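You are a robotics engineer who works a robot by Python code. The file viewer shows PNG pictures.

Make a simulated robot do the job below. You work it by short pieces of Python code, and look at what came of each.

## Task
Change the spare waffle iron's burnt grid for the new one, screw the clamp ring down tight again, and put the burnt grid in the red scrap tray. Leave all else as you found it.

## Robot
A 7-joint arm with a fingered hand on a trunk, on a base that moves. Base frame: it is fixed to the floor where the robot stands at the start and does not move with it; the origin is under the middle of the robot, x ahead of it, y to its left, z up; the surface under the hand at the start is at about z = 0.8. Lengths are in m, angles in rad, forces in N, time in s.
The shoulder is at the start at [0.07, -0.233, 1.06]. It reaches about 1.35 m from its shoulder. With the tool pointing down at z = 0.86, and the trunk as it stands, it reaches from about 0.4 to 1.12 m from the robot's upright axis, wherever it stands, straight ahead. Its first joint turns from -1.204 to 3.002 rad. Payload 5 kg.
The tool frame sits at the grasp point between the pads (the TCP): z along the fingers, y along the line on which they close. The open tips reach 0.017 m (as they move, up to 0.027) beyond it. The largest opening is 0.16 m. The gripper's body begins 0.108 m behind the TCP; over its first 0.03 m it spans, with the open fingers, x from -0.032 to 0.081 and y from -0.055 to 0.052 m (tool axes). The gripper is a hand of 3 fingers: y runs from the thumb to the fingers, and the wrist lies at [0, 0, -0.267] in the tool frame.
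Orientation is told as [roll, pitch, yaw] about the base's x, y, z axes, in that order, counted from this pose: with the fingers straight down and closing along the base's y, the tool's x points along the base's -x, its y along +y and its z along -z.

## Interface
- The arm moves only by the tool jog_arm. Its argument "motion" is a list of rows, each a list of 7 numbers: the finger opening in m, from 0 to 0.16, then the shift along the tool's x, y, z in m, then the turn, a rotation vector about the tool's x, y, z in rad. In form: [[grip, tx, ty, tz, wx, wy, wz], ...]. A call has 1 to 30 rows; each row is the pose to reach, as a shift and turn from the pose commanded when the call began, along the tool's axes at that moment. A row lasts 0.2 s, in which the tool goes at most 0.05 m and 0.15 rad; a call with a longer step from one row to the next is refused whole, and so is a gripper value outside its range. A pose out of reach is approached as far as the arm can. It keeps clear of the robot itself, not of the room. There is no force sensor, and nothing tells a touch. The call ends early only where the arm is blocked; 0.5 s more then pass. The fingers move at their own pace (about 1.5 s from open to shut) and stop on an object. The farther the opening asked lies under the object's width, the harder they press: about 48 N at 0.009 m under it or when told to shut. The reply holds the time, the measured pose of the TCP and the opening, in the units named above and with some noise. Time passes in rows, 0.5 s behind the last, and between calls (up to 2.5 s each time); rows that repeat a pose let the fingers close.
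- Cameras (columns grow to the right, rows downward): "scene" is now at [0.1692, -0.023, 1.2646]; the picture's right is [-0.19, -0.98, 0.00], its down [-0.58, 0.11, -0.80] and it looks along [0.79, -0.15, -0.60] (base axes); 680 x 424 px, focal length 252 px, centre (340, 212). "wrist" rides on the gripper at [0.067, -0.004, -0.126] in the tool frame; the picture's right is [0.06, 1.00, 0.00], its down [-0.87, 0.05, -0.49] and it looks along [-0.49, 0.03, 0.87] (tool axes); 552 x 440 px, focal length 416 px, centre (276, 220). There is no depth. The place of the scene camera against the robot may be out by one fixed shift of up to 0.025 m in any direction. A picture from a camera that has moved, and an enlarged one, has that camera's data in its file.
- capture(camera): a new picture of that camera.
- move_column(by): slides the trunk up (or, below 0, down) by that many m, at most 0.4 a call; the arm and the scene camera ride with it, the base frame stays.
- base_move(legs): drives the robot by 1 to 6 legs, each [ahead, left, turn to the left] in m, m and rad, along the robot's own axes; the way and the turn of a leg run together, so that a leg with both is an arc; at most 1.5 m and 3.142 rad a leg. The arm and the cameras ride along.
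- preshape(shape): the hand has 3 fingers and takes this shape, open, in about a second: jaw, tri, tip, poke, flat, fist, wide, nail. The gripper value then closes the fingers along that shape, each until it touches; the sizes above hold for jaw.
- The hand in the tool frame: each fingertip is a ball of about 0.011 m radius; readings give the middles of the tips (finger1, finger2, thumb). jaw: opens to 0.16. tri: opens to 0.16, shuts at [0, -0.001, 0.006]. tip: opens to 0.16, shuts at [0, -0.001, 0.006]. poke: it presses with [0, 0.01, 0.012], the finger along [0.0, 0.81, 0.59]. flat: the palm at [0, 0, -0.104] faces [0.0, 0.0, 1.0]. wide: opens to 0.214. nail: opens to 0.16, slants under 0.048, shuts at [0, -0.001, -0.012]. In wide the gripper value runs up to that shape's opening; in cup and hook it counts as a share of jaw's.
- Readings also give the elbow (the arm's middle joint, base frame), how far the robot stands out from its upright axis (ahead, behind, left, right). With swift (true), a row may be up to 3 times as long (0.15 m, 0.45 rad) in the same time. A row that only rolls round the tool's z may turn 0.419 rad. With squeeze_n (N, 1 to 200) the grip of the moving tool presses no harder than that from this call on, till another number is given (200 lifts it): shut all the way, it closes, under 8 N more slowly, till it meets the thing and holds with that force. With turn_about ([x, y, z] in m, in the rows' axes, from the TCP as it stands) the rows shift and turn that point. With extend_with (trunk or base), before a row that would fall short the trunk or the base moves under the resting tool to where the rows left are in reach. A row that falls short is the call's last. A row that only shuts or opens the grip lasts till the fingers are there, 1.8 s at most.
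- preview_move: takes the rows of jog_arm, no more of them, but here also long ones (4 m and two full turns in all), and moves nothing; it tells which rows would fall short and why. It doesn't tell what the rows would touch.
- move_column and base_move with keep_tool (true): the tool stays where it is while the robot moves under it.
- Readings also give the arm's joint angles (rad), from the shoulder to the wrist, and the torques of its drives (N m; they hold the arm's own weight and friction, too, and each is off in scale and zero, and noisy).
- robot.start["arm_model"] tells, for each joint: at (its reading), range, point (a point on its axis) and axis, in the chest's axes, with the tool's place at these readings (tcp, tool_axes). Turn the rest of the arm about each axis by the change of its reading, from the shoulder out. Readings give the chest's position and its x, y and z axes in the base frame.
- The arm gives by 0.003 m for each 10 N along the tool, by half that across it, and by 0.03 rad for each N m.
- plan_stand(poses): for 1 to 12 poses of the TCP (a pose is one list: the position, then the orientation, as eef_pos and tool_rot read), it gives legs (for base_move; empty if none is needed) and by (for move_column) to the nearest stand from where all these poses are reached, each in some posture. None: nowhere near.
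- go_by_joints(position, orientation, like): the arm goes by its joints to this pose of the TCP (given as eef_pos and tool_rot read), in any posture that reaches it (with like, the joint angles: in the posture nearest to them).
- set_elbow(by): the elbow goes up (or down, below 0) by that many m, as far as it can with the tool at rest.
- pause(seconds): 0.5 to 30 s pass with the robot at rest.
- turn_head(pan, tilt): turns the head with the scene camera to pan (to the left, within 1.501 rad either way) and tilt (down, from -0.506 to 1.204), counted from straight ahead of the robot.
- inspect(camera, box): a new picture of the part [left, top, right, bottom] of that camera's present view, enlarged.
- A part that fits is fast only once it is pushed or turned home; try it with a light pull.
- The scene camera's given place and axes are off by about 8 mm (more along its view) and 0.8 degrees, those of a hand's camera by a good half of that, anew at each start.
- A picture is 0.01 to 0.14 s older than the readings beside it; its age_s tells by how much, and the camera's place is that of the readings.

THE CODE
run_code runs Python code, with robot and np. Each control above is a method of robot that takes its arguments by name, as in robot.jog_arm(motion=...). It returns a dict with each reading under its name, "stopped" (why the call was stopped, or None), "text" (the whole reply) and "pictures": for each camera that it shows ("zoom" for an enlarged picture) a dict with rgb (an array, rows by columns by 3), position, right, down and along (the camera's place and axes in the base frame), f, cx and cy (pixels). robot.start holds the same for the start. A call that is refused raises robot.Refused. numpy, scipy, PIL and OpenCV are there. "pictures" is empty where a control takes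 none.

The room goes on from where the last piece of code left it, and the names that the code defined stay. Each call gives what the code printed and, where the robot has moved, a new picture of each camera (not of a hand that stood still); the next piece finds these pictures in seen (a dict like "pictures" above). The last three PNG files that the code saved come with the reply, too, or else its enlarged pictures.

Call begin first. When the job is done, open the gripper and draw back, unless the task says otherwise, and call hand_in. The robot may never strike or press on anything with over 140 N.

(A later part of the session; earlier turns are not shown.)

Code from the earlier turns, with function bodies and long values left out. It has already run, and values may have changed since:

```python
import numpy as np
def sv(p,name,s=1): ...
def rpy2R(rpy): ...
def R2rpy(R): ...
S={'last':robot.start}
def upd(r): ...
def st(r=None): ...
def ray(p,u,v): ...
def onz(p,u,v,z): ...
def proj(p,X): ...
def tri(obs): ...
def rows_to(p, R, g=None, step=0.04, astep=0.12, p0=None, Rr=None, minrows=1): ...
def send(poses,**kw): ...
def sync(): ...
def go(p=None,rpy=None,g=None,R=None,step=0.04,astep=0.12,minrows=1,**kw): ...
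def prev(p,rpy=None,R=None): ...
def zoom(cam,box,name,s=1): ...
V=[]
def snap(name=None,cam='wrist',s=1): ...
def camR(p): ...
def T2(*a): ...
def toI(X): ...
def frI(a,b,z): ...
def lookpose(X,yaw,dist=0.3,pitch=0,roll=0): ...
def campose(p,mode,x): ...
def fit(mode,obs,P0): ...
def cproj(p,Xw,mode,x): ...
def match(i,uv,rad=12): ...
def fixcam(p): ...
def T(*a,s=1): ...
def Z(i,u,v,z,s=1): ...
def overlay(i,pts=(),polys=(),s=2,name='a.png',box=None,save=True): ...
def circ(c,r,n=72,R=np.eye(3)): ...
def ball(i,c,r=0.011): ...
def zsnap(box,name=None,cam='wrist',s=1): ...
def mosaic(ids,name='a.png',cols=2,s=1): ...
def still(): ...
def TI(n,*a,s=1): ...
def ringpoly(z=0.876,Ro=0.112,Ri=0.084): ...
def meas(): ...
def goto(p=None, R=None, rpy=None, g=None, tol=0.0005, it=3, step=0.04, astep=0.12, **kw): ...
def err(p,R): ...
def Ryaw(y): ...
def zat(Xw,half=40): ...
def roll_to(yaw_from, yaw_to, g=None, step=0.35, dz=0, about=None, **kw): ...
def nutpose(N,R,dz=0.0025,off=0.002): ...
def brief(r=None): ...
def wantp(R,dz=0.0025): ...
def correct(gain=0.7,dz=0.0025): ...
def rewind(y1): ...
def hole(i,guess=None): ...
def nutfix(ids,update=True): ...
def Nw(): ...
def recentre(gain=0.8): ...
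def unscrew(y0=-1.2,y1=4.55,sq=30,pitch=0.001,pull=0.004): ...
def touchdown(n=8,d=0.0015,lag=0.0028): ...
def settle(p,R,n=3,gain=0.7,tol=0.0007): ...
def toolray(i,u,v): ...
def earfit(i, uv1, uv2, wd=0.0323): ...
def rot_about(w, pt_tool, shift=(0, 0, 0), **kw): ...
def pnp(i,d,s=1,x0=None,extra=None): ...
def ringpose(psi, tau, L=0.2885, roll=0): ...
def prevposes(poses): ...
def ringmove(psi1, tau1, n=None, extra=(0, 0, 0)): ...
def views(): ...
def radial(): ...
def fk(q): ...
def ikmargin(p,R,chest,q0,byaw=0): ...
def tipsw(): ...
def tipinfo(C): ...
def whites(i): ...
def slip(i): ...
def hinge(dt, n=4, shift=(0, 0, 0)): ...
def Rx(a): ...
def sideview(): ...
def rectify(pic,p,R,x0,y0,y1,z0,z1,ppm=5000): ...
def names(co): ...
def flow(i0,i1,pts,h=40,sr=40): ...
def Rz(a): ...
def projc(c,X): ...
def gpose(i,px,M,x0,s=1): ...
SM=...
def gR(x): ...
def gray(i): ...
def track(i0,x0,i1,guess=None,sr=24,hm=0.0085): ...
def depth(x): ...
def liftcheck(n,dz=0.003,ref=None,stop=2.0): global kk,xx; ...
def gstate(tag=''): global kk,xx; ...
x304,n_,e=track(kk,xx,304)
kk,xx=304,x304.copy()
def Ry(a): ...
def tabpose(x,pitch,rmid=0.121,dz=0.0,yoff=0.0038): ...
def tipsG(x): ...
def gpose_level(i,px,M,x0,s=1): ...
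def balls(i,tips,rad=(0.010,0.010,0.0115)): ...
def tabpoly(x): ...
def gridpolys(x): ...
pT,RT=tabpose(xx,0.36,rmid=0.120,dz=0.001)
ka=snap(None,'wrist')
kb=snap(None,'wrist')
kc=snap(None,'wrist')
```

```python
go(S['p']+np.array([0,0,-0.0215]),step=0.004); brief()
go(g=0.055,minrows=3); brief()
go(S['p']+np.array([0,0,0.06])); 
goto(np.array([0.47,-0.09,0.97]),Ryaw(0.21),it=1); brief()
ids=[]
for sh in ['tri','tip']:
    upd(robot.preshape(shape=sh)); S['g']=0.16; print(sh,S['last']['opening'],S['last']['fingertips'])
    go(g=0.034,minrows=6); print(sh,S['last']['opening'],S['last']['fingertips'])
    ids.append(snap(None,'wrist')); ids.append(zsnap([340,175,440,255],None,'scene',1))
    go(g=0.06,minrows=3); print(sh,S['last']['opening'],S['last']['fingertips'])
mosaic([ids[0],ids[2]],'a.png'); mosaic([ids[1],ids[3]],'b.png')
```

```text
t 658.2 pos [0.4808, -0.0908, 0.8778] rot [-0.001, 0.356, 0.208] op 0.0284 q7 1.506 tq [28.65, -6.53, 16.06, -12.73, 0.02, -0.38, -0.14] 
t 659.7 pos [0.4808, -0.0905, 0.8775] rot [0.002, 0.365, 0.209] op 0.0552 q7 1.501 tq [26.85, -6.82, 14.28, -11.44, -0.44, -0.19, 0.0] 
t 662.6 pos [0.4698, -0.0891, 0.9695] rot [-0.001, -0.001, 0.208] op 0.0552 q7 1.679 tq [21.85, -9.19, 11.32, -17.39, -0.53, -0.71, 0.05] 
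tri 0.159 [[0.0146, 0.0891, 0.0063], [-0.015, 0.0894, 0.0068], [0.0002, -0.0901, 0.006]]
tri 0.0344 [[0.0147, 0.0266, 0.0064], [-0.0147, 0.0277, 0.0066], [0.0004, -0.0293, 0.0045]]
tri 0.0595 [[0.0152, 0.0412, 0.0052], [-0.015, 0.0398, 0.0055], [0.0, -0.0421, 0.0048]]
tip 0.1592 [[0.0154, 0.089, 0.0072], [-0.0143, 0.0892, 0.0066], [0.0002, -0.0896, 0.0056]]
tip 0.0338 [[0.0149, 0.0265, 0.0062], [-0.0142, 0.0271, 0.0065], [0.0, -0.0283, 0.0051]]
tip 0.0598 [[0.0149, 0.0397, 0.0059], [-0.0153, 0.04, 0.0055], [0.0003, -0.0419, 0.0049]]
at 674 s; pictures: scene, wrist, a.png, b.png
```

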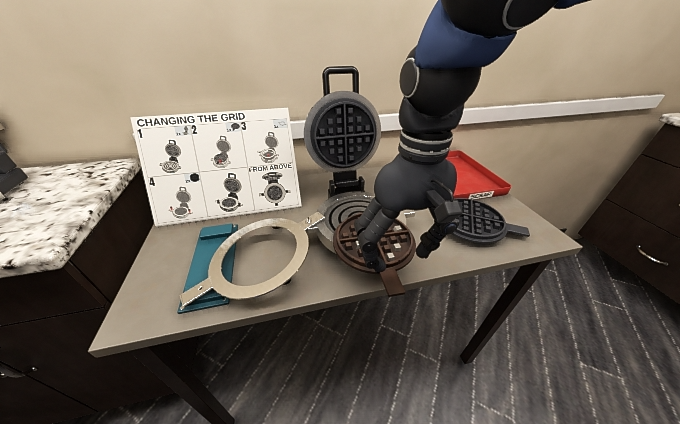

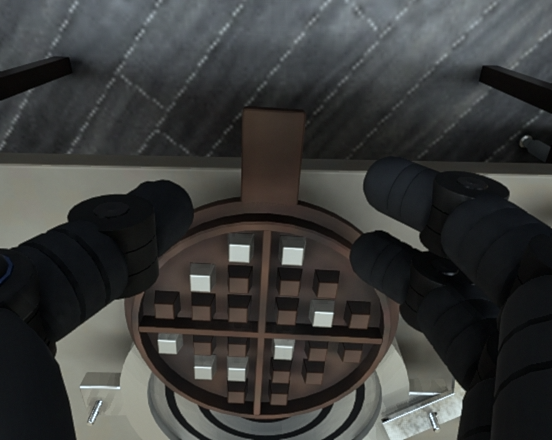

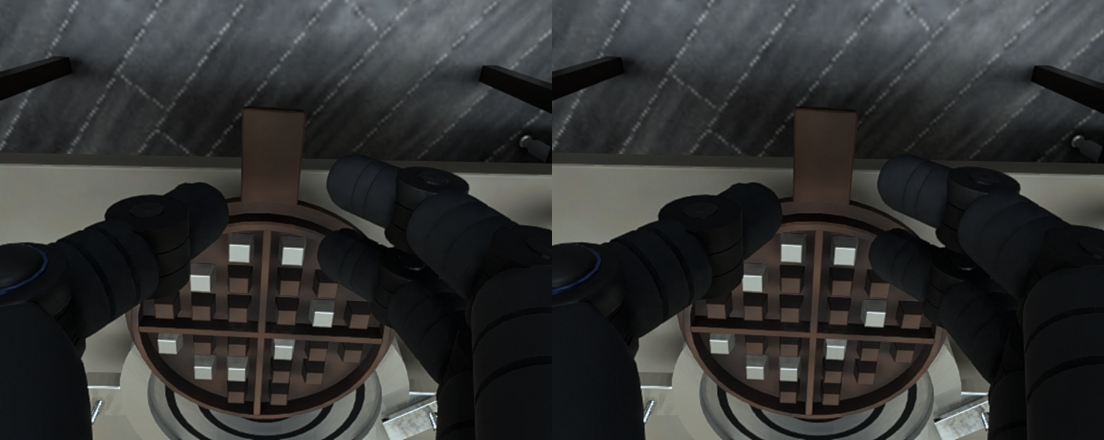

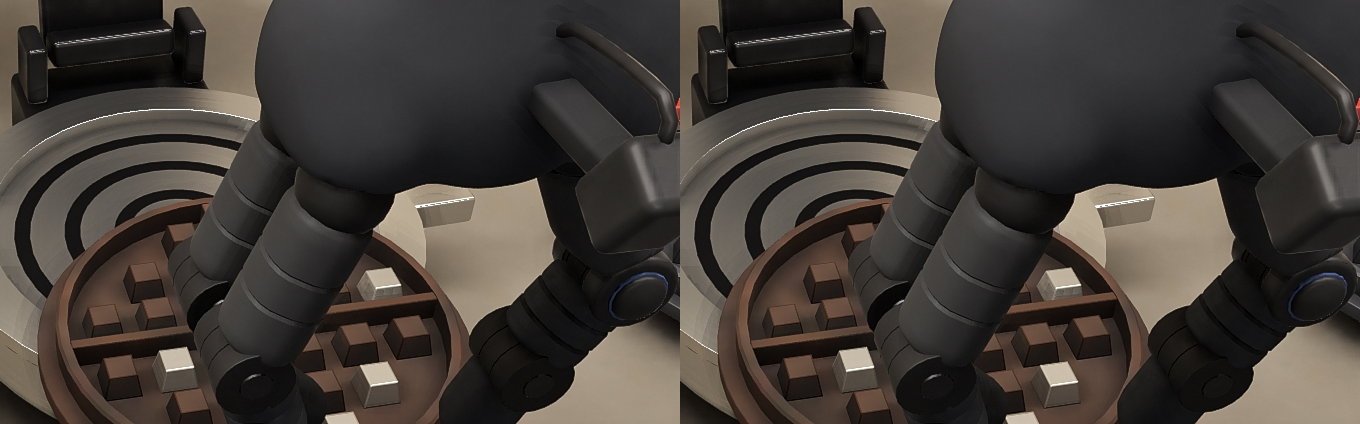

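```python
upd(robot.preshape(shape='jaw')); S['g']=0.16
goto(np.array([0.48,-0.093,0.93]),Ryaw(0.21),it=2,g=0.075); brief()
k=snap(None,'wrist'); x_,n_,e=track(304,x304,k); print(k,np.round(x_,4),n_,e)
kk,xx=k,x_.copy(); xx[3:5]=0; xx[2]=0.8877
SK=0.31
def pinchpose(x,rc=0.1365,dz=0.0):
    G=gR(x); R_=Ryaw(x[5]+SK)
    mid=x[:3]+G@np.array([-rc,0.0,-0.0166+dz])
    return mid-R_@np.array([-0.0075,-0.001,0.0055]),R_
pT,RT=pinchpose(xx); print(pT)
goto(pT+np.array([0,0,0.025]),RT,it=2,g=0.050); brief()
goto(pT,RT,it=3,g=0.050,step=0.01); settle(pT,RT,n=2); brief(); print(tipsG(xx))
k=snap(None,'wrist'); print(k)
overlay(k,polys=balls(k,tipsw())+gridpolys(xx),s=3,name='a.png',box=[60,120,500,440])
zsnap([365,260,435,310],'b.png','scene',1)
```

```text
t 676.3 pos [0.4793, -0.0923, 0.9308] rot [-0.001, 0.001, 0.216] op 0.0804 q7 1.66 tq [23.39, -8.9, 12.42, -16.41, -0.16, -0.72, -0.07] 
317 [ 5.982e-01 -6.530e-02  8.895e-01 -8.000e-04  6.900e-03  2.039e-01] 22 0.04
[ 0.45747756 -0.09579122  0.8766    ]
t 678.0 pos [0.4562, -0.0964, 0.8999] rot [0.001, -0.002, 0.509] op 0.0492 q7 1.422 tq [22.23, -9.45, 11.15, -14.02, -0.21, -0.7, -0.1] 
t 681.3 pos [0.4591, -0.0942, 0.8764] rot [-0.002, -0.003, 0.518] op 0.0492 q7 1.419 tq [22.94, -8.02, 11.85, -12.06, -0.33, -0.57, -0.07] 
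[[-167.3, 29.4, -1.3], [-138.3, 39.2, -1.7], [-130.8, -35.4, 0.5]]
318
at 681 s; pictures: scene, wrist, a.png, b.png
```

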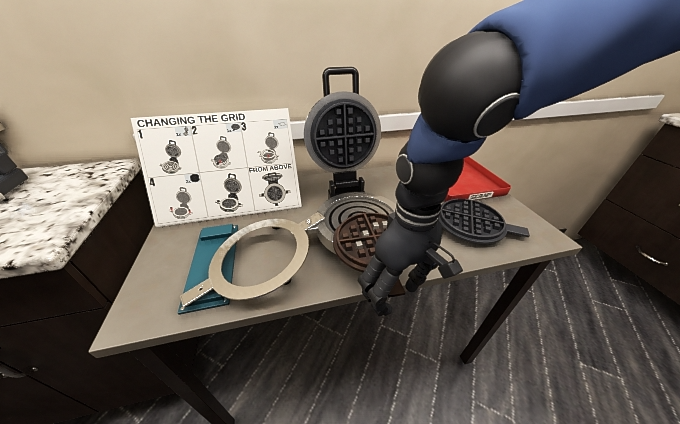

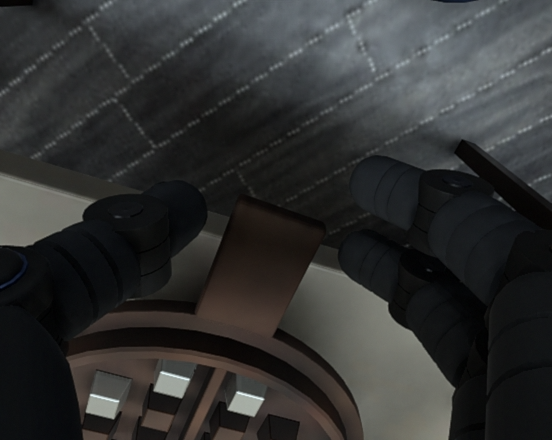

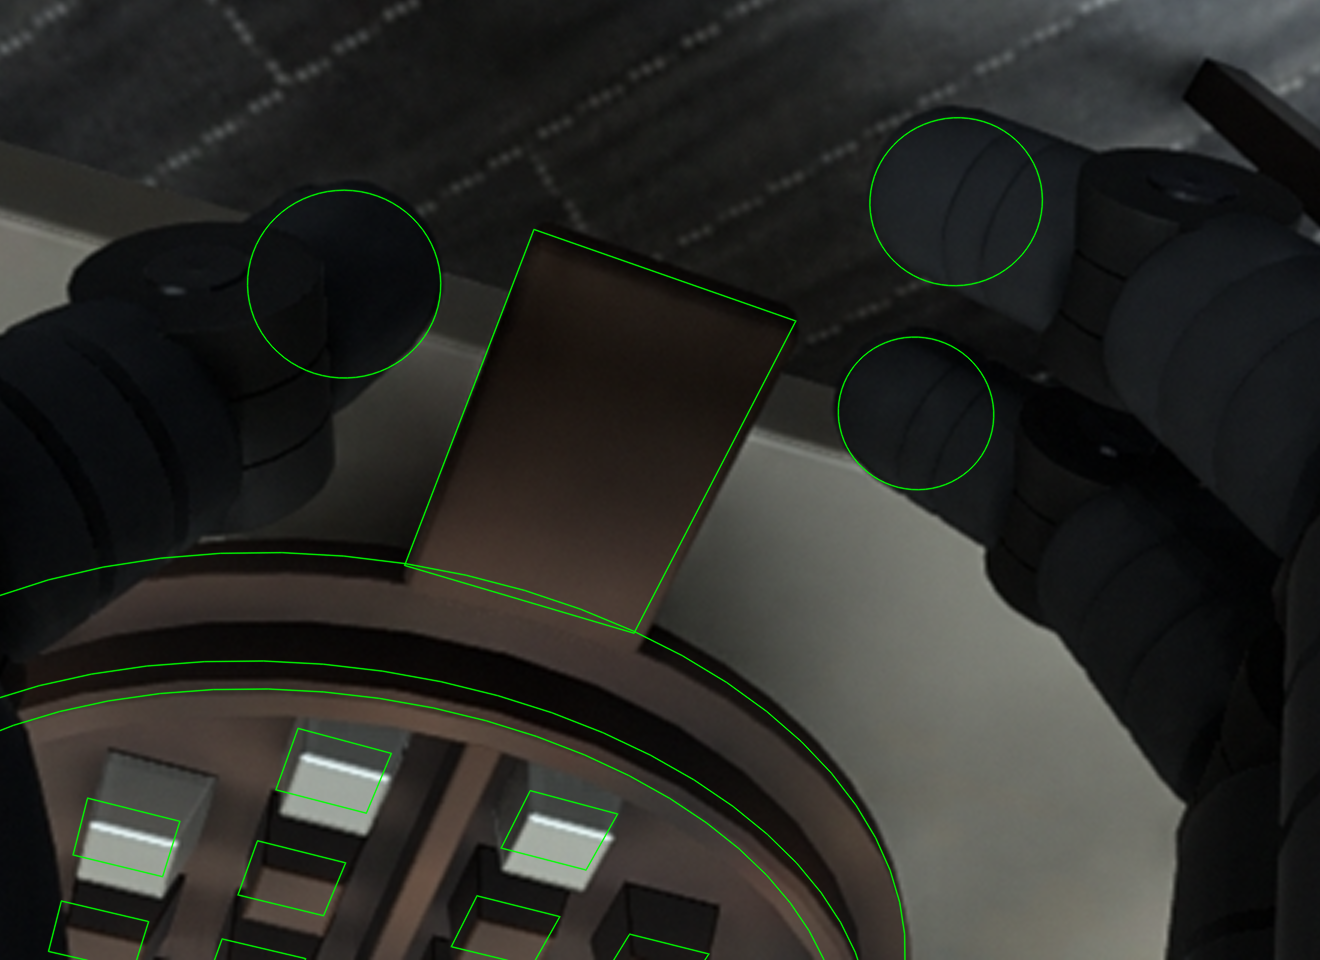

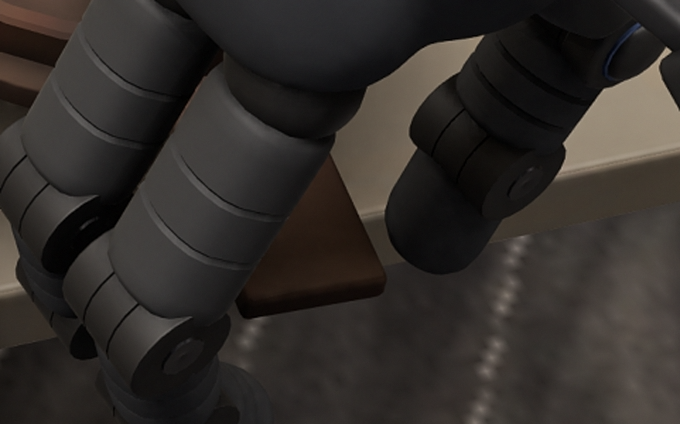

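```python
xx[:3]+=Rz(xx[5])@np.array([0.002,0.0003,0.001])
def pinchpose(x,rc=0.136,dz=0.0):
    G=gR(x); R_=Ryaw(x[5]+SK)@Rx(-0.025)
    mid=x[:3]+G@np.array([-rc,0.0,-0.0166+dz])
    return mid-R_@np.array([-0.0075,-0.001,0.0055]),R_
pT,RT=pinchpose(xx)
settle(pT,RT,n=3); brief(); print(tipsG(xx))
go(g=0.036,minrows=2); brief(); print(tipsG(xx))
go(g=0.014,minrows=4,squeeze_n=200); brief(); print(tipsG(xx),S['last']['fingertips'])
k=snap(None,'wrist'); print(k)
overlay(k,polys=balls(k,tipsw())+gridpolys(xx),s=3,name='a.png',box=[60,120,500,440])
zsnap([365,260,435,310],'b.png','scene',1)
```

```text
t 683.5 pos [0.4601, -0.0928, 0.8776] rot [0.032, 0.002, 0.514] op 0.0492 q7 1.401 tq [23.68, -9.66, 12.46, -11.84, -0.06, -0.74, -0.1] 
[[-168.0, 30.6, 0.2], [-138.9, 40.2, -0.4], [-131.7, -34.4, -0.6]]
t 684.8 pos [0.4601, -0.093, 0.8775] rot [0.032, 0.001, 0.514] op 0.0363 q7 1.401 tq [23.23, -9.53, 11.97, -11.61, -0.19, -0.5, 0.01] 
[[-165.3, 22.6, 0.4], [-136.8, 33.3, -1.6], [-133.8, -28.1, -0.5]]
t 686.1 pos [0.4613, -0.0937, 0.8767] rot [0.037, 0.0, 0.505] op 0.0229 q7 1.405 tq [24.52, -9.76, 13.97, -14.41, 0.19, -0.87, -0.15] 
[[-157.6, -1.7, 5.6], [-136.2, 31.3, -0.8], [-136.3, -18.3, 1.9]] [[0.0155, 0.0035, -0.0009], [-0.0147, 0.0284, 0.0065], [0.0001, -0.0188, 0.002]]
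320
at 686 s; pictures: scene, wrist, a.png, b.png
```

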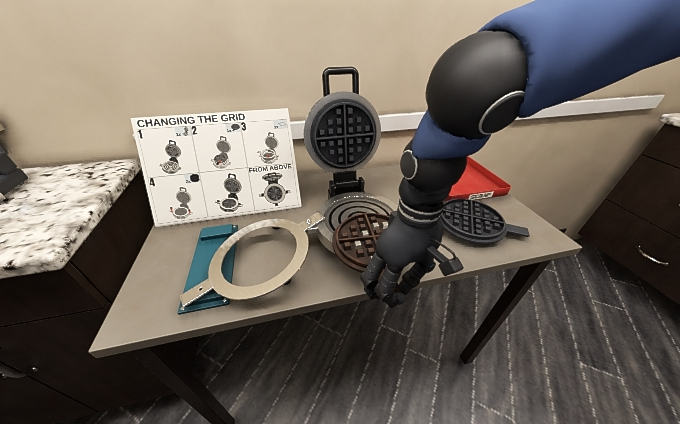

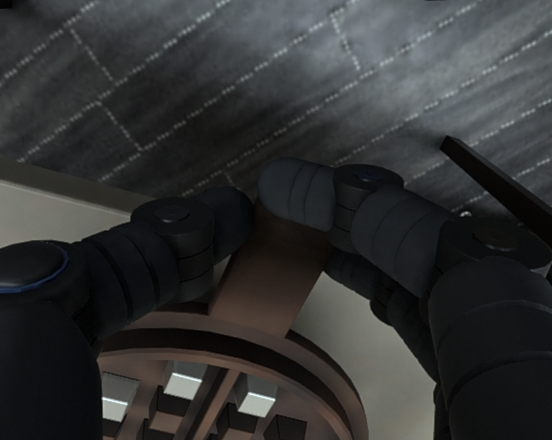

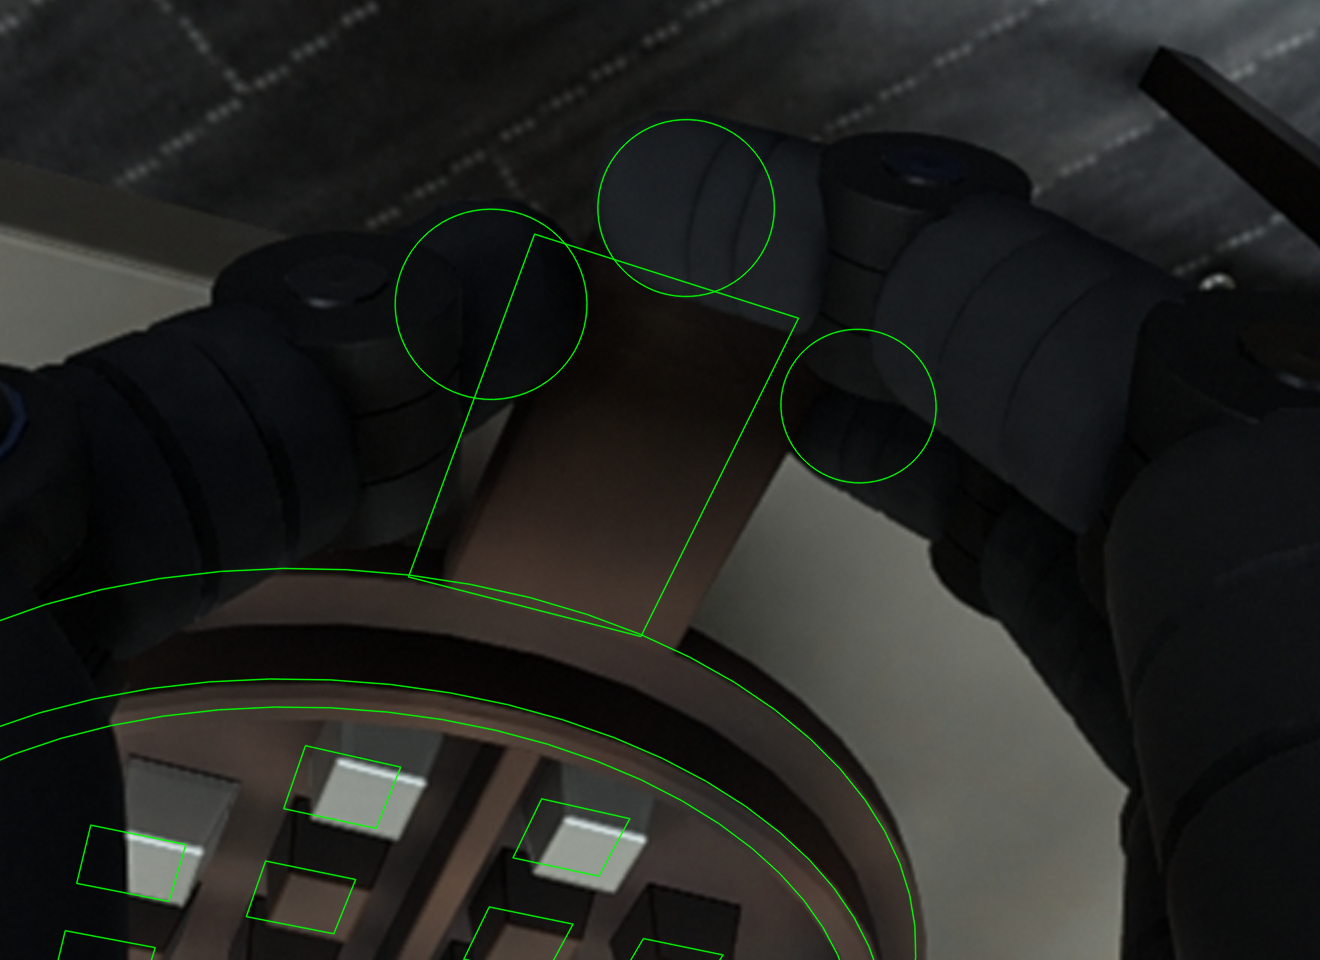

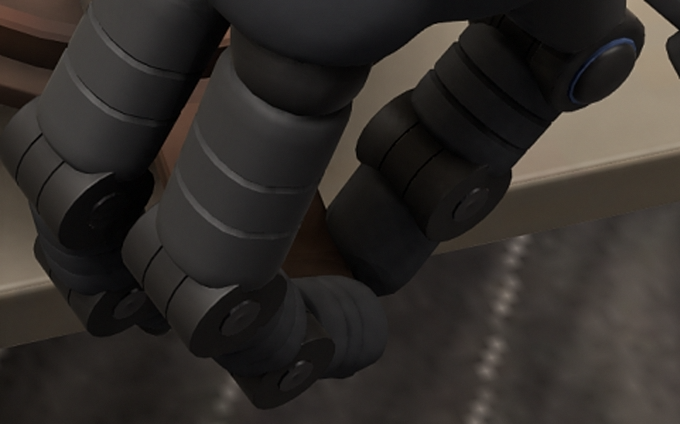

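```python
def pinchinfo():
    t=np.array(S['last']['fingertips']); m=(t[1]+t[2])/2; n=t[1]-t[2]; L=np.linalg.norm(n); n/=L
    d=t[0]-m; d-=n*(d@n); print('  gap',round(L*1000,1),'n',np.round(n,3),'mid',np.round(m*1000,1),'f1 radial',np.round(d*1000,1),round(np.linalg.norm(d)*1000,1),'op',S['last']['opening'])
pinchinfo()
for sq in [35,25]:
    go(g=0.0,minrows=4,squeeze_n=sq); pinchinfo(); print(S['last']['fingertips'])
k=snap('a.png','wrist',2); print(k)
zsnap([365,260,435,310],'b.png','scene',1)
```

```text
gap 49.7 n [-0.298  0.95   0.091] mid [-7.3  4.8  4.2] f1 radial [20.3  6.8 -4.4] 21.8 op 0.0229
  gap 50.1 n [-0.293  0.954  0.058] mid [-7.4  4.5  5. ] f1 radial [20.3  6.5 -4.8] 21.9 op 0.0223
[[0.015, 0.0045, -0.0001], [-0.0147, 0.0284, 0.0065], [0.0, -0.0194, 0.0036]]
  gap 50.5 n [-0.297  0.952  0.075] mid [-7.2  4.4  4.6] f1 radial [20.5  6.6 -2.4] 21.6 op 0.0222
[[0.0142, 0.0079, 0.002], [-0.0147, 0.0284, 0.0065], [0.0003, -0.0197, 0.0027]]
322
at 689 s; pictures: scene, wrist, a.png, b.png
```

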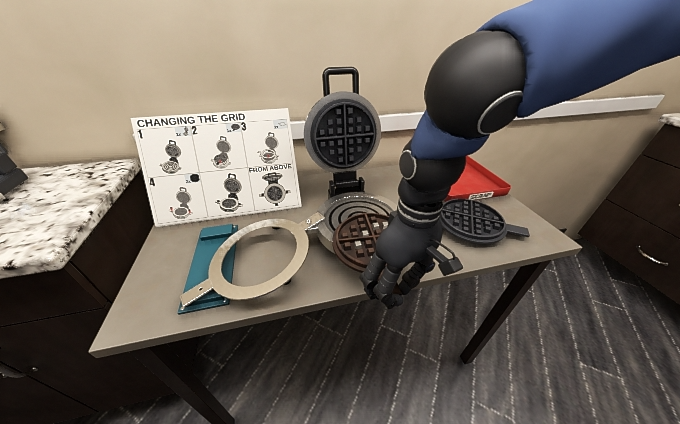

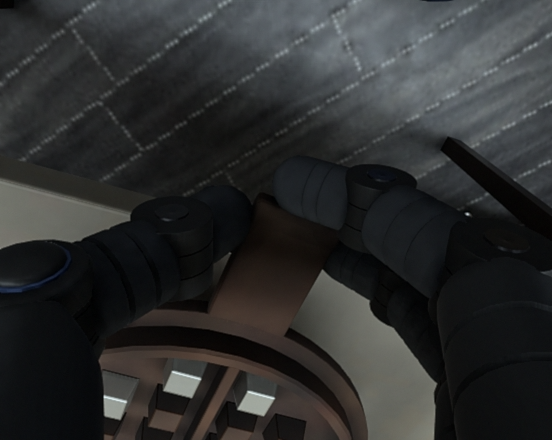

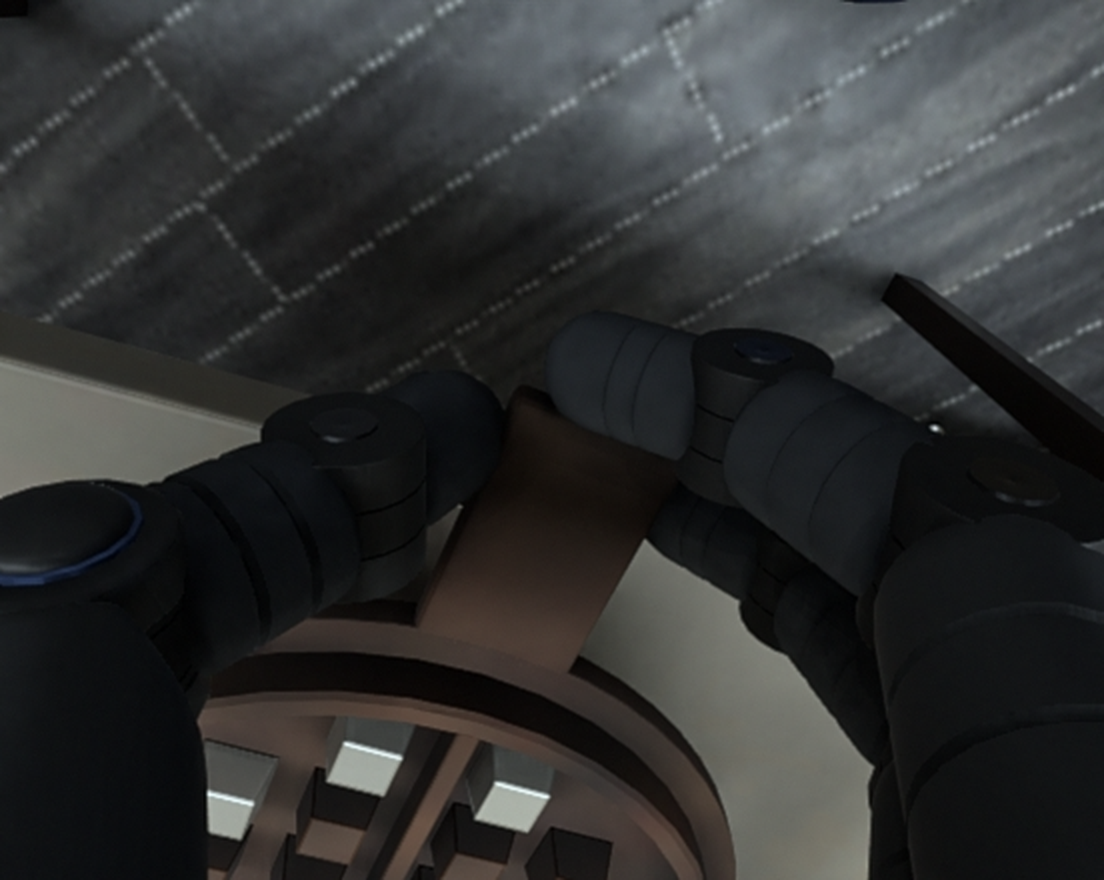

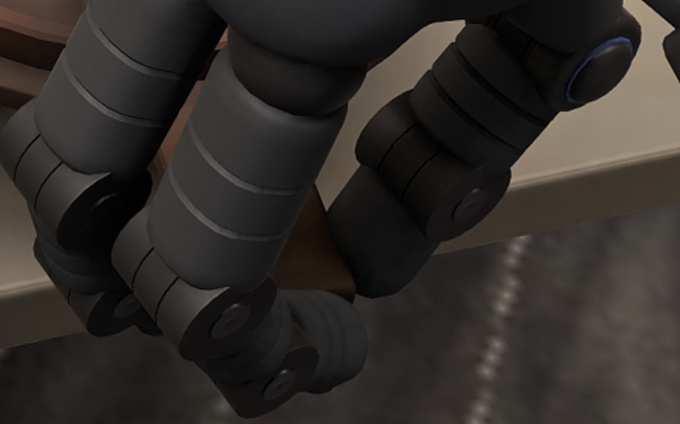

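```python
def toolpt(i,u,v,zt,s=1):
    c=fixcam(V[i]); p_,R_=np.array(S['last']['eef_pos']),rpy2R(S['last']['tool_rot'])
    d=np.array(c['along'])+(u/s-c['cx'])/c['f']*np.array(c['right'])+(v/s-c['cy'])/c['f']*np.array(c['down'])
    o=(c['position']-p_)@R_; d=d@R_; return o+d*(zt-o[2])/d[2]
mid=np.array([-0.0073,0.0045,0.0046]); nT=np.array([-0.296,0.952,0.07]); nT/=np.linalg.norm(nT); tT=np.array([0.955,0.297,0])
for px in [(520,402),(668,470),(416,624),(569,673)]:
    q_=toolpt(322,*px,0.0004,2)-mid; print(np.round([q_@tT,q_@nT],4))
go(g=0.0,minrows=2,squeeze_n=40); pinchinfo()
def handR(yaw):
    """hand orientation with the pinch axis level and square to a grid of that yaw"""
    zt=np.array([0,0,1.])-nT*nT[2]; zt/=np.linalg.norm(zt); Mt=np.array([np.cross(nT,zt),nT,zt]).T
    return Ryaw(yaw)@Mt.T
def pinchW(): return np.array(S['last']['eef_pos'])+rpy2R(S['last']['tool_rot'])@mid
LF=0.232
def arcpt(F,yaw,th):
    a_=np.array([np.cos(yaw),np.sin(yaw),0]); z_=np.array([0,0,1.])
    return F+LF*(-np.cos(th)*a_+np.sin(th)*z_)+0.00425*(np.sin(th)*a_+np.cos(th)*z_)
print(R2rpy(handR(0.19)),pinchW(),toI(pinchW()))
```

```text
[ 0.0133 -0.0155]
[0.0099 0.0143]
[-0.0416 -0.0184]
[-0.0431  0.0155]
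  gap 49.8 n [-0.297  0.952  0.07 ] mid [-7.3  4.7  4.8] f1 radial [20.3  6.6 -3.7] 21.7 op 0.0208
[ 0.06694745 -0.02079705  0.49075234] [ 0.46470622 -0.08587737  0.87165765] [-0.23046961  0.00856421  0.87165765]
at 689 s; pictures: scene, wrist
```

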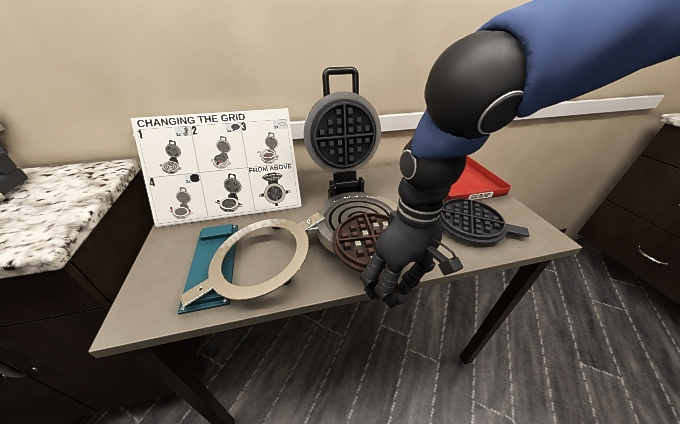

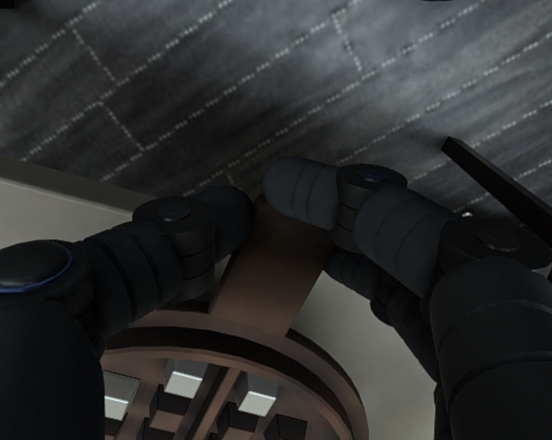

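```python
nT=np.array([-0.297,0.952,0.055]); nT/=np.linalg.norm(nT)
H={'yaw':0.18,'th':0.035}
Pw=pinchW(); H['F']=Pw+LF*np.array([np.cos(0.18),np.sin(0.18),0]); H['F'][2]=0.8585
H['off']=S['p']-np.array(S['last']['eef_pos']); print(H['off'],toI(H['F']))
def arc(th1,dF=(0,0,0),yaw1=None,step=0.04):
    yaw1=H['yaw'] if yaw1 is None else yaw1; dF=np.array(dF,float)
    n=max(2,int(np.ceil(max(abs(th1-H['th'])/step,np.linalg.norm(dF)/(step*LF),abs(yaw1-H['yaw'])/step))))
    poses=[]
    for s_ in np.arange(1,n+1)/n:
        y_=H['yaw']+(yaw1-H['yaw'])*s_; R_=handR(y_)
        poses.append((arcpt(H['F']+dF*s_,y_,H['th']+(th1-H['th'])*s_)-R_@mid+H['off'],R_,S['g']))
    for j_ in range(0,n,30): send(poses[j_:j_+30])
    H['F']=H['F']+dF; H['yaw']=yaw1; H['th']=th1
    brief(); pinchinfo(); print('  pinch err mm',np.round((pinchW()-arcpt(H['F'],yaw1,th1))*1000,1))
import dis; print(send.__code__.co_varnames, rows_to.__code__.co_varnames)
dis.dis(rows_to)
```

```text
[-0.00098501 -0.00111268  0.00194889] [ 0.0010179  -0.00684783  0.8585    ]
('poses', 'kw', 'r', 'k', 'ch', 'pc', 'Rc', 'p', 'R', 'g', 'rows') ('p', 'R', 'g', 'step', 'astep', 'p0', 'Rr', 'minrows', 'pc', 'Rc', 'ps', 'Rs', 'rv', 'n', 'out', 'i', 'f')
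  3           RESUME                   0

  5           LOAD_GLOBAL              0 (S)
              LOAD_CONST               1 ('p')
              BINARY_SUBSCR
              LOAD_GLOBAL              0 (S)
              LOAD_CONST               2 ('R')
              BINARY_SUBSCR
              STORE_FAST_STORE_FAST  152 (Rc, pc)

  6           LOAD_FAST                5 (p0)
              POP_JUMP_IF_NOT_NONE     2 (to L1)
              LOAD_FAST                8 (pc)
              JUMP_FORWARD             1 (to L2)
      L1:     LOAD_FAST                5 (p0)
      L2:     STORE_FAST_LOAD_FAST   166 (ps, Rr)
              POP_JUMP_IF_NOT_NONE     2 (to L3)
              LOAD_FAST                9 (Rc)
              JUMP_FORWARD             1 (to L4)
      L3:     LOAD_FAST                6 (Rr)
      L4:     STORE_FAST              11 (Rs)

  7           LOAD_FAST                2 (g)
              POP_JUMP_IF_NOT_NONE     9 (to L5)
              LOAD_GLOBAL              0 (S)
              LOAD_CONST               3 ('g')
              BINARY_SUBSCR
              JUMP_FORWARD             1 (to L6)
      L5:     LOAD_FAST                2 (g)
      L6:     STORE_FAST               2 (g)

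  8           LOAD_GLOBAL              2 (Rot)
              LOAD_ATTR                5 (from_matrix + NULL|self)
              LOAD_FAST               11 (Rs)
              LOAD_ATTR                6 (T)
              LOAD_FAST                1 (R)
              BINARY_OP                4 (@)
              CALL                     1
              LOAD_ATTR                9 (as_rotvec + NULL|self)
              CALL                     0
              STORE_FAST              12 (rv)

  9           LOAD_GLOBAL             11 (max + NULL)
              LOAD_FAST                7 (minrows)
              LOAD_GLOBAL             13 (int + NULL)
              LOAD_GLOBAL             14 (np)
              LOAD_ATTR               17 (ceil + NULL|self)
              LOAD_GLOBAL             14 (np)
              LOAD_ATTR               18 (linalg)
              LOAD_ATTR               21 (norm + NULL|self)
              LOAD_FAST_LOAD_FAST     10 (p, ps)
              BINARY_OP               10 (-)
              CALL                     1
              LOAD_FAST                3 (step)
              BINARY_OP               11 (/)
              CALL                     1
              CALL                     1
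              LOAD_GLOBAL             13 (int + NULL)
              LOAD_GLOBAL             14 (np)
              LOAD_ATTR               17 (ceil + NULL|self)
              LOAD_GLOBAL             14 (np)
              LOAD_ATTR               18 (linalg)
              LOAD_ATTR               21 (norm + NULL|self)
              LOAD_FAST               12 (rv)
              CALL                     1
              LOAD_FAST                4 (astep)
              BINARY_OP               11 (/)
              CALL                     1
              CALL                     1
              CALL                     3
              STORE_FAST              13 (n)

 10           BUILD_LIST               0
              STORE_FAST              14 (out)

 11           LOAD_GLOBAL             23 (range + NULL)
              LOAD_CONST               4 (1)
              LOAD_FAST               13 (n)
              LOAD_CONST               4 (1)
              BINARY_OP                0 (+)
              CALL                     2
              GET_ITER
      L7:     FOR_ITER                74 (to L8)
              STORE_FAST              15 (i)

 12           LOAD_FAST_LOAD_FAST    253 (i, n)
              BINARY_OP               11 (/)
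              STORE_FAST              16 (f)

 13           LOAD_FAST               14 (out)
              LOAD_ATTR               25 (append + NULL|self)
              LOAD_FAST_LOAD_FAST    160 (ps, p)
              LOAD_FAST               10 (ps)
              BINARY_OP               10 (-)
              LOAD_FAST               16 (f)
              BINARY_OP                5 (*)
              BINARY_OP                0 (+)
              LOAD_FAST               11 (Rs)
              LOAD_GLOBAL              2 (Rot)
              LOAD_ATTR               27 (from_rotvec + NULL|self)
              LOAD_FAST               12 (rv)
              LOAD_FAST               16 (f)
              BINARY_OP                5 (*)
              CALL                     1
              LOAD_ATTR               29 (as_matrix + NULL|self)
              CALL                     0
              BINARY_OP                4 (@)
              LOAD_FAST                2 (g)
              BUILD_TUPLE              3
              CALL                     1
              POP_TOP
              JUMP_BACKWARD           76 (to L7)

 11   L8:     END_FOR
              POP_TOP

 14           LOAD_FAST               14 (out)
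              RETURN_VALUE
at 689 s; pictures: none, as the robot has not moved
```

```python
H['off'][2]=0.001
arc(0.2,step=0.025); ka=snap(None,'wrist'); sa=zsnap([300,160,460,300],None,'scene',1)
arc(0.52,step=0.03); kb=snap(None,'wrist'); sb=zsnap([300,150,460,290],None,'scene',1)
mosaic([ka,kb],'a.png'); mosaic([sa,sb],'b.png')
```

```text
t 691.0 pos [0.4656, -0.0932, 0.915] rot [0.056, -0.013, 0.481] op 0.0203 q7 1.408 tq [22.78, -10.67, 13.66, -16.75, 0.11, -0.86, -0.2] 
  gap 49.0 n [-0.304  0.95   0.065] mid [-7.2  5.1  4.9] f1 radial [19.1  6.4 -4.6] 20.6 op 0.0203
  pinch err mm [-0.2 -0.7  2. ]
t 693.5 pos [0.4927, -0.0869, 0.9836] rot [0.053, -0.02, 0.481] op 0.0191 q7 1.335 tq [20.75, -10.96, 13.35, -19.8, -0.05, -0.95, -0.1] 
  gap 49.0 n [-0.304  0.95   0.065] mid [-7.2  5.1  4.9] f1 radial [19.4  6.4 -3.2] 20.7 op 0.0191
  pinch err mm [0.1 0.7 1.9]
at 693 s; pictures: scene, wrist, a.png, b.png
```

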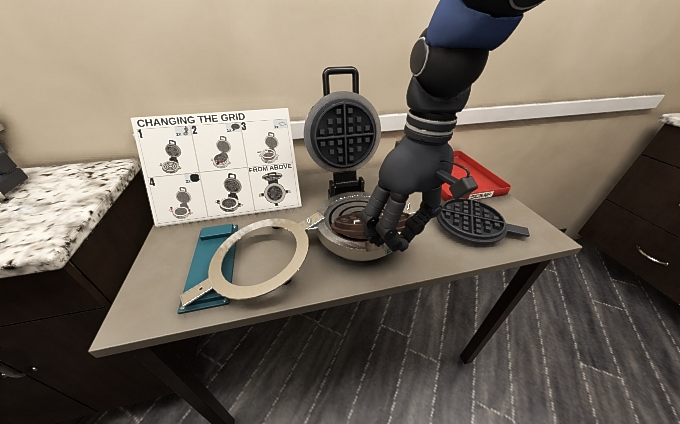

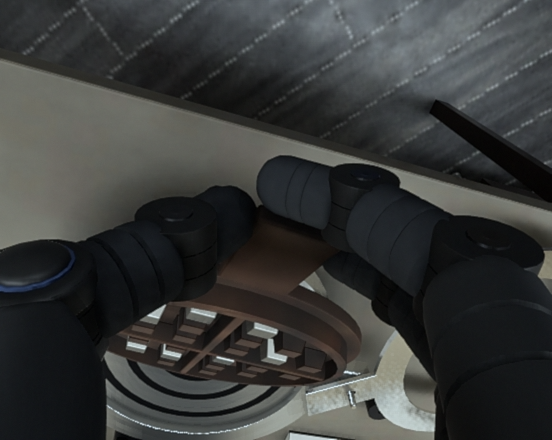

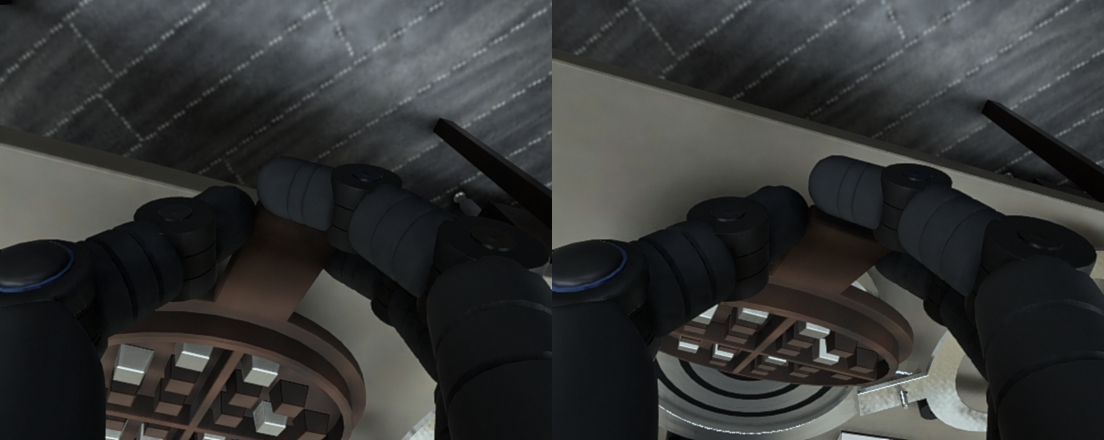

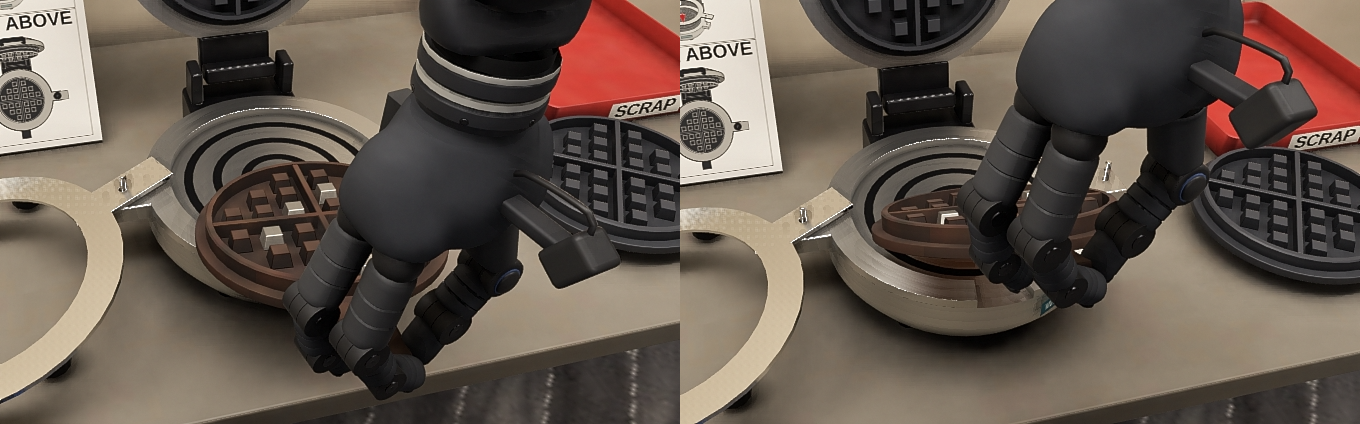

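```python
def gridX(th=None,yaw=None,rc=0.136,dh=0.0):
    """grid pose implied by the pinch"""
    th=H['th'] if th is None else th; yaw=H['yaw'] if yaw is None else yaw
    G=Rz(yaw)@Ry(th); return np.array([*(pinchW()-G@np.array([-rc,0,-0.0166+dh])),0,th,yaw])
def underpolys(x):
    G=gR(x); dz=G@np.array([0,0,-0.0085]); return [tabpoly(x),tabpoly(x)+dz,circ(x[:3]+G@np.array([0,0,-0.0209]),0.0955,R=G)]
arc(0.87,step=0.03); ka=snap(None,'wrist'); sa=zsnap([300,110,460,270],None,'scene',1)
overlay(ka,polys=balls(ka,tipsw())+underpolys(gridX()),s=2,name='a.png',box=[60,100,500,400])
arc(1.22,step=0.03); kb=snap(None,'wrist'); sb=zsnap([300,100,460,260],None,'scene',1)
overlay(kb,polys=balls(kb,tipsw())+underpolys(gridX()),s=2,name='b.png',box=[60,60,500,360])
mosaic([sa,sb],'c.png')
```

```text
t 696.3 pos [0.5454, -0.0788, 1.045] rot [0.053, -0.02, 0.481] op 0.0181 q7 1.201 tq [23.95, -9.84, 13.24, -21.78, 0.0, -1.35, -0.16] 
  gap 48.4 n [-0.304  0.951  0.062] mid [-7.4  5.4  5. ] f1 radial [18.3  6.2 -6. ] 20.3 op 0.0181
  pinch err mm [ 0.8 -0.6  2.2]
t 699.2 pos [0.6132, -0.0662, 1.085] rot [0.053, -0.02, 0.481] op 0.0187 q7 1.049 tq [25.36, -8.68, 14.23, -20.56, 0.09, -1.09, -0.02] 
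  gap 48.4 n [-0.304  0.951  0.062] mid [-7.4  5.4  5. ] f1 radial [18.   6.3 -8.2] 20.8 op 0.0187
  pinch err mm [-0.9 -0.7  3. ]
at 699 s; pictures: scene, wrist, a.png, b.png, c.png
```

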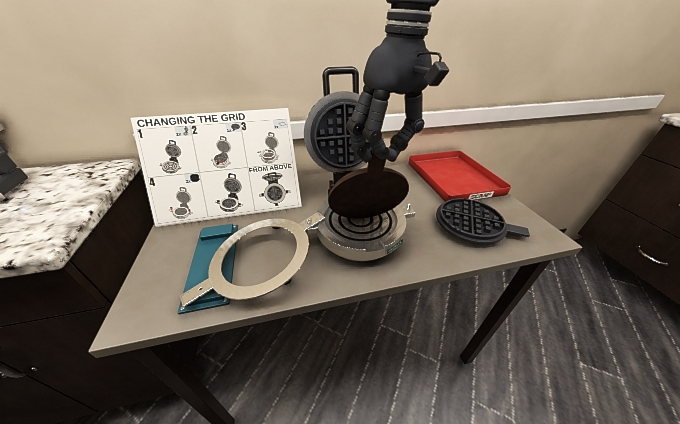

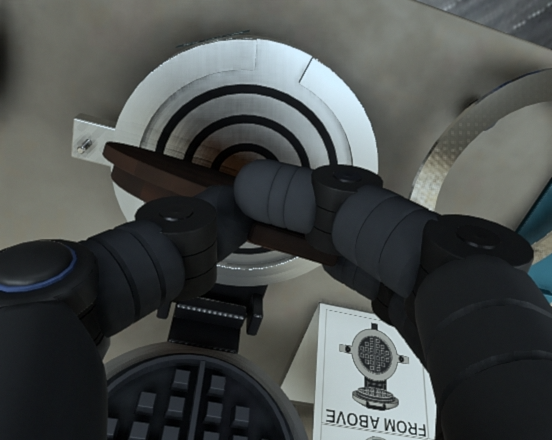

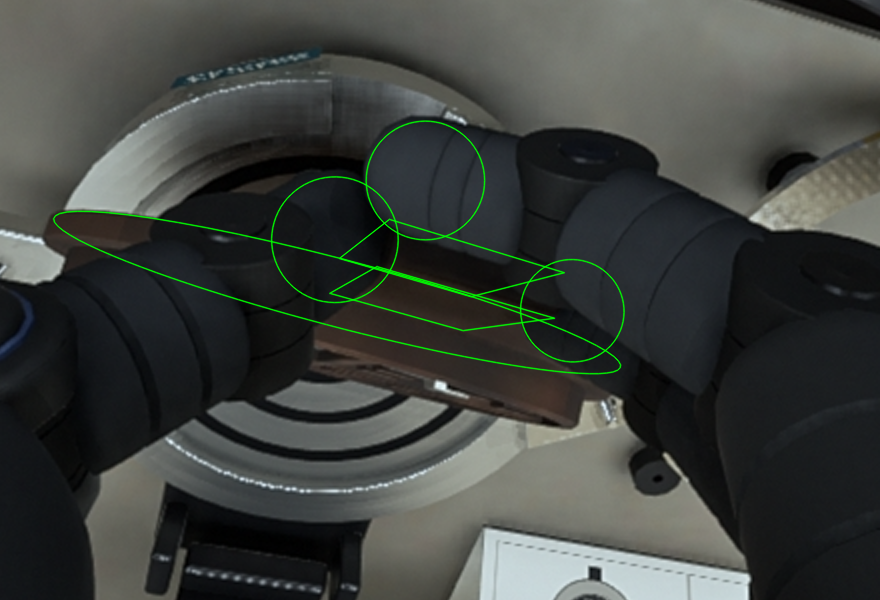

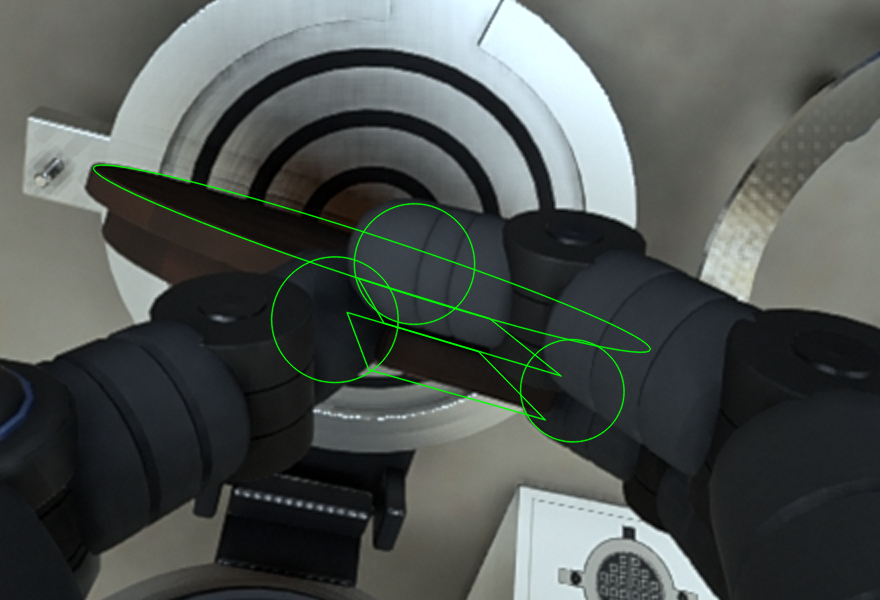

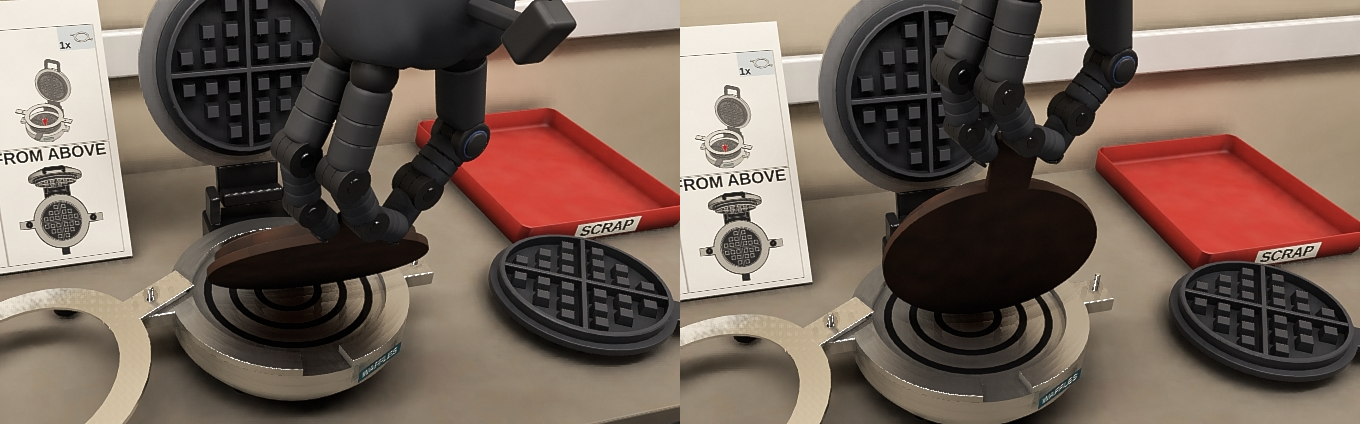

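```python
arc(1.48,step=0.03)
def tabzoom(): return zsnap([352,138,402,178],None,'scene',1)
ka=zsnap([176,140,376,300],None,'wrist',1); sa=zsnap([345,135,405,180],None,'scene',1)
for _ in range(3):
    go(S['p']+np.array([0,0,-0.002])); brief()
kb=zsnap([176,140,376,300],None,'wrist',1); sb=zsnap([345,135,405,180],None,'scene',1)
go(S['p']+np.array([0,0,0.006]),minrows=2); brief(); pinchinfo()
mosaic([ka,kb],'a.png'); mosaic([sa,sb],'b.png')
```

```text
t 701.5 pos [0.6714, -0.0564, 1.096] rot [0.053, -0.02, 0.481] op 0.0188 q7 0.939 tq [26.05, -7.98, 14.11, -19.16, 0.06, -0.69, -0.1] 
  gap 49.2 n [-0.297  0.955  0.03 ] mid [-7.4  4.9  5.8] f1 radial [18.5  6.  -9.5] 21.6 op 0.0188
  pinch err mm [-0.7 -1.4  1.9]
t 701.8 pos [0.6715, -0.0565, 1.0957] rot [0.052, -0.019, 0.48] op 0.0188 q7 0.939 tq [25.35, -8.46, 12.36, -18.06, 0.23, -0.78, 0.0] 
t 702.2 pos [0.6715, -0.0562, 1.0952] rot [0.053, -0.024, 0.48] op 0.0194 q7 0.941 tq [21.87, -8.87, 9.65, -15.35, -0.21, -0.8, -0.16] 
t 702.7 pos [0.6732, -0.0555, 1.0948] rot [0.055, -0.025, 0.481] op 0.0197 q7 0.941 tq [20.11, -8.35, 9.06, -14.47, -0.17, -1.14, -0.14] 
t 703.4 pos [0.6716, -0.0567, 1.0968] rot [0.052, -0.02, 0.481] op 0.0192 q7 0.939 tq [26.5, -8.5, 13.76, -18.73, -0.11, -0.67, 0.12] 
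  gap 48.3 n [-0.298  0.953  0.052] mid [-7.6  4.6  5.4] f1 radial [18.6  6.3 -8.8] 21.5 op 0.0192
at 703 s; pictures: scene, wrist, a.png, b.png
```

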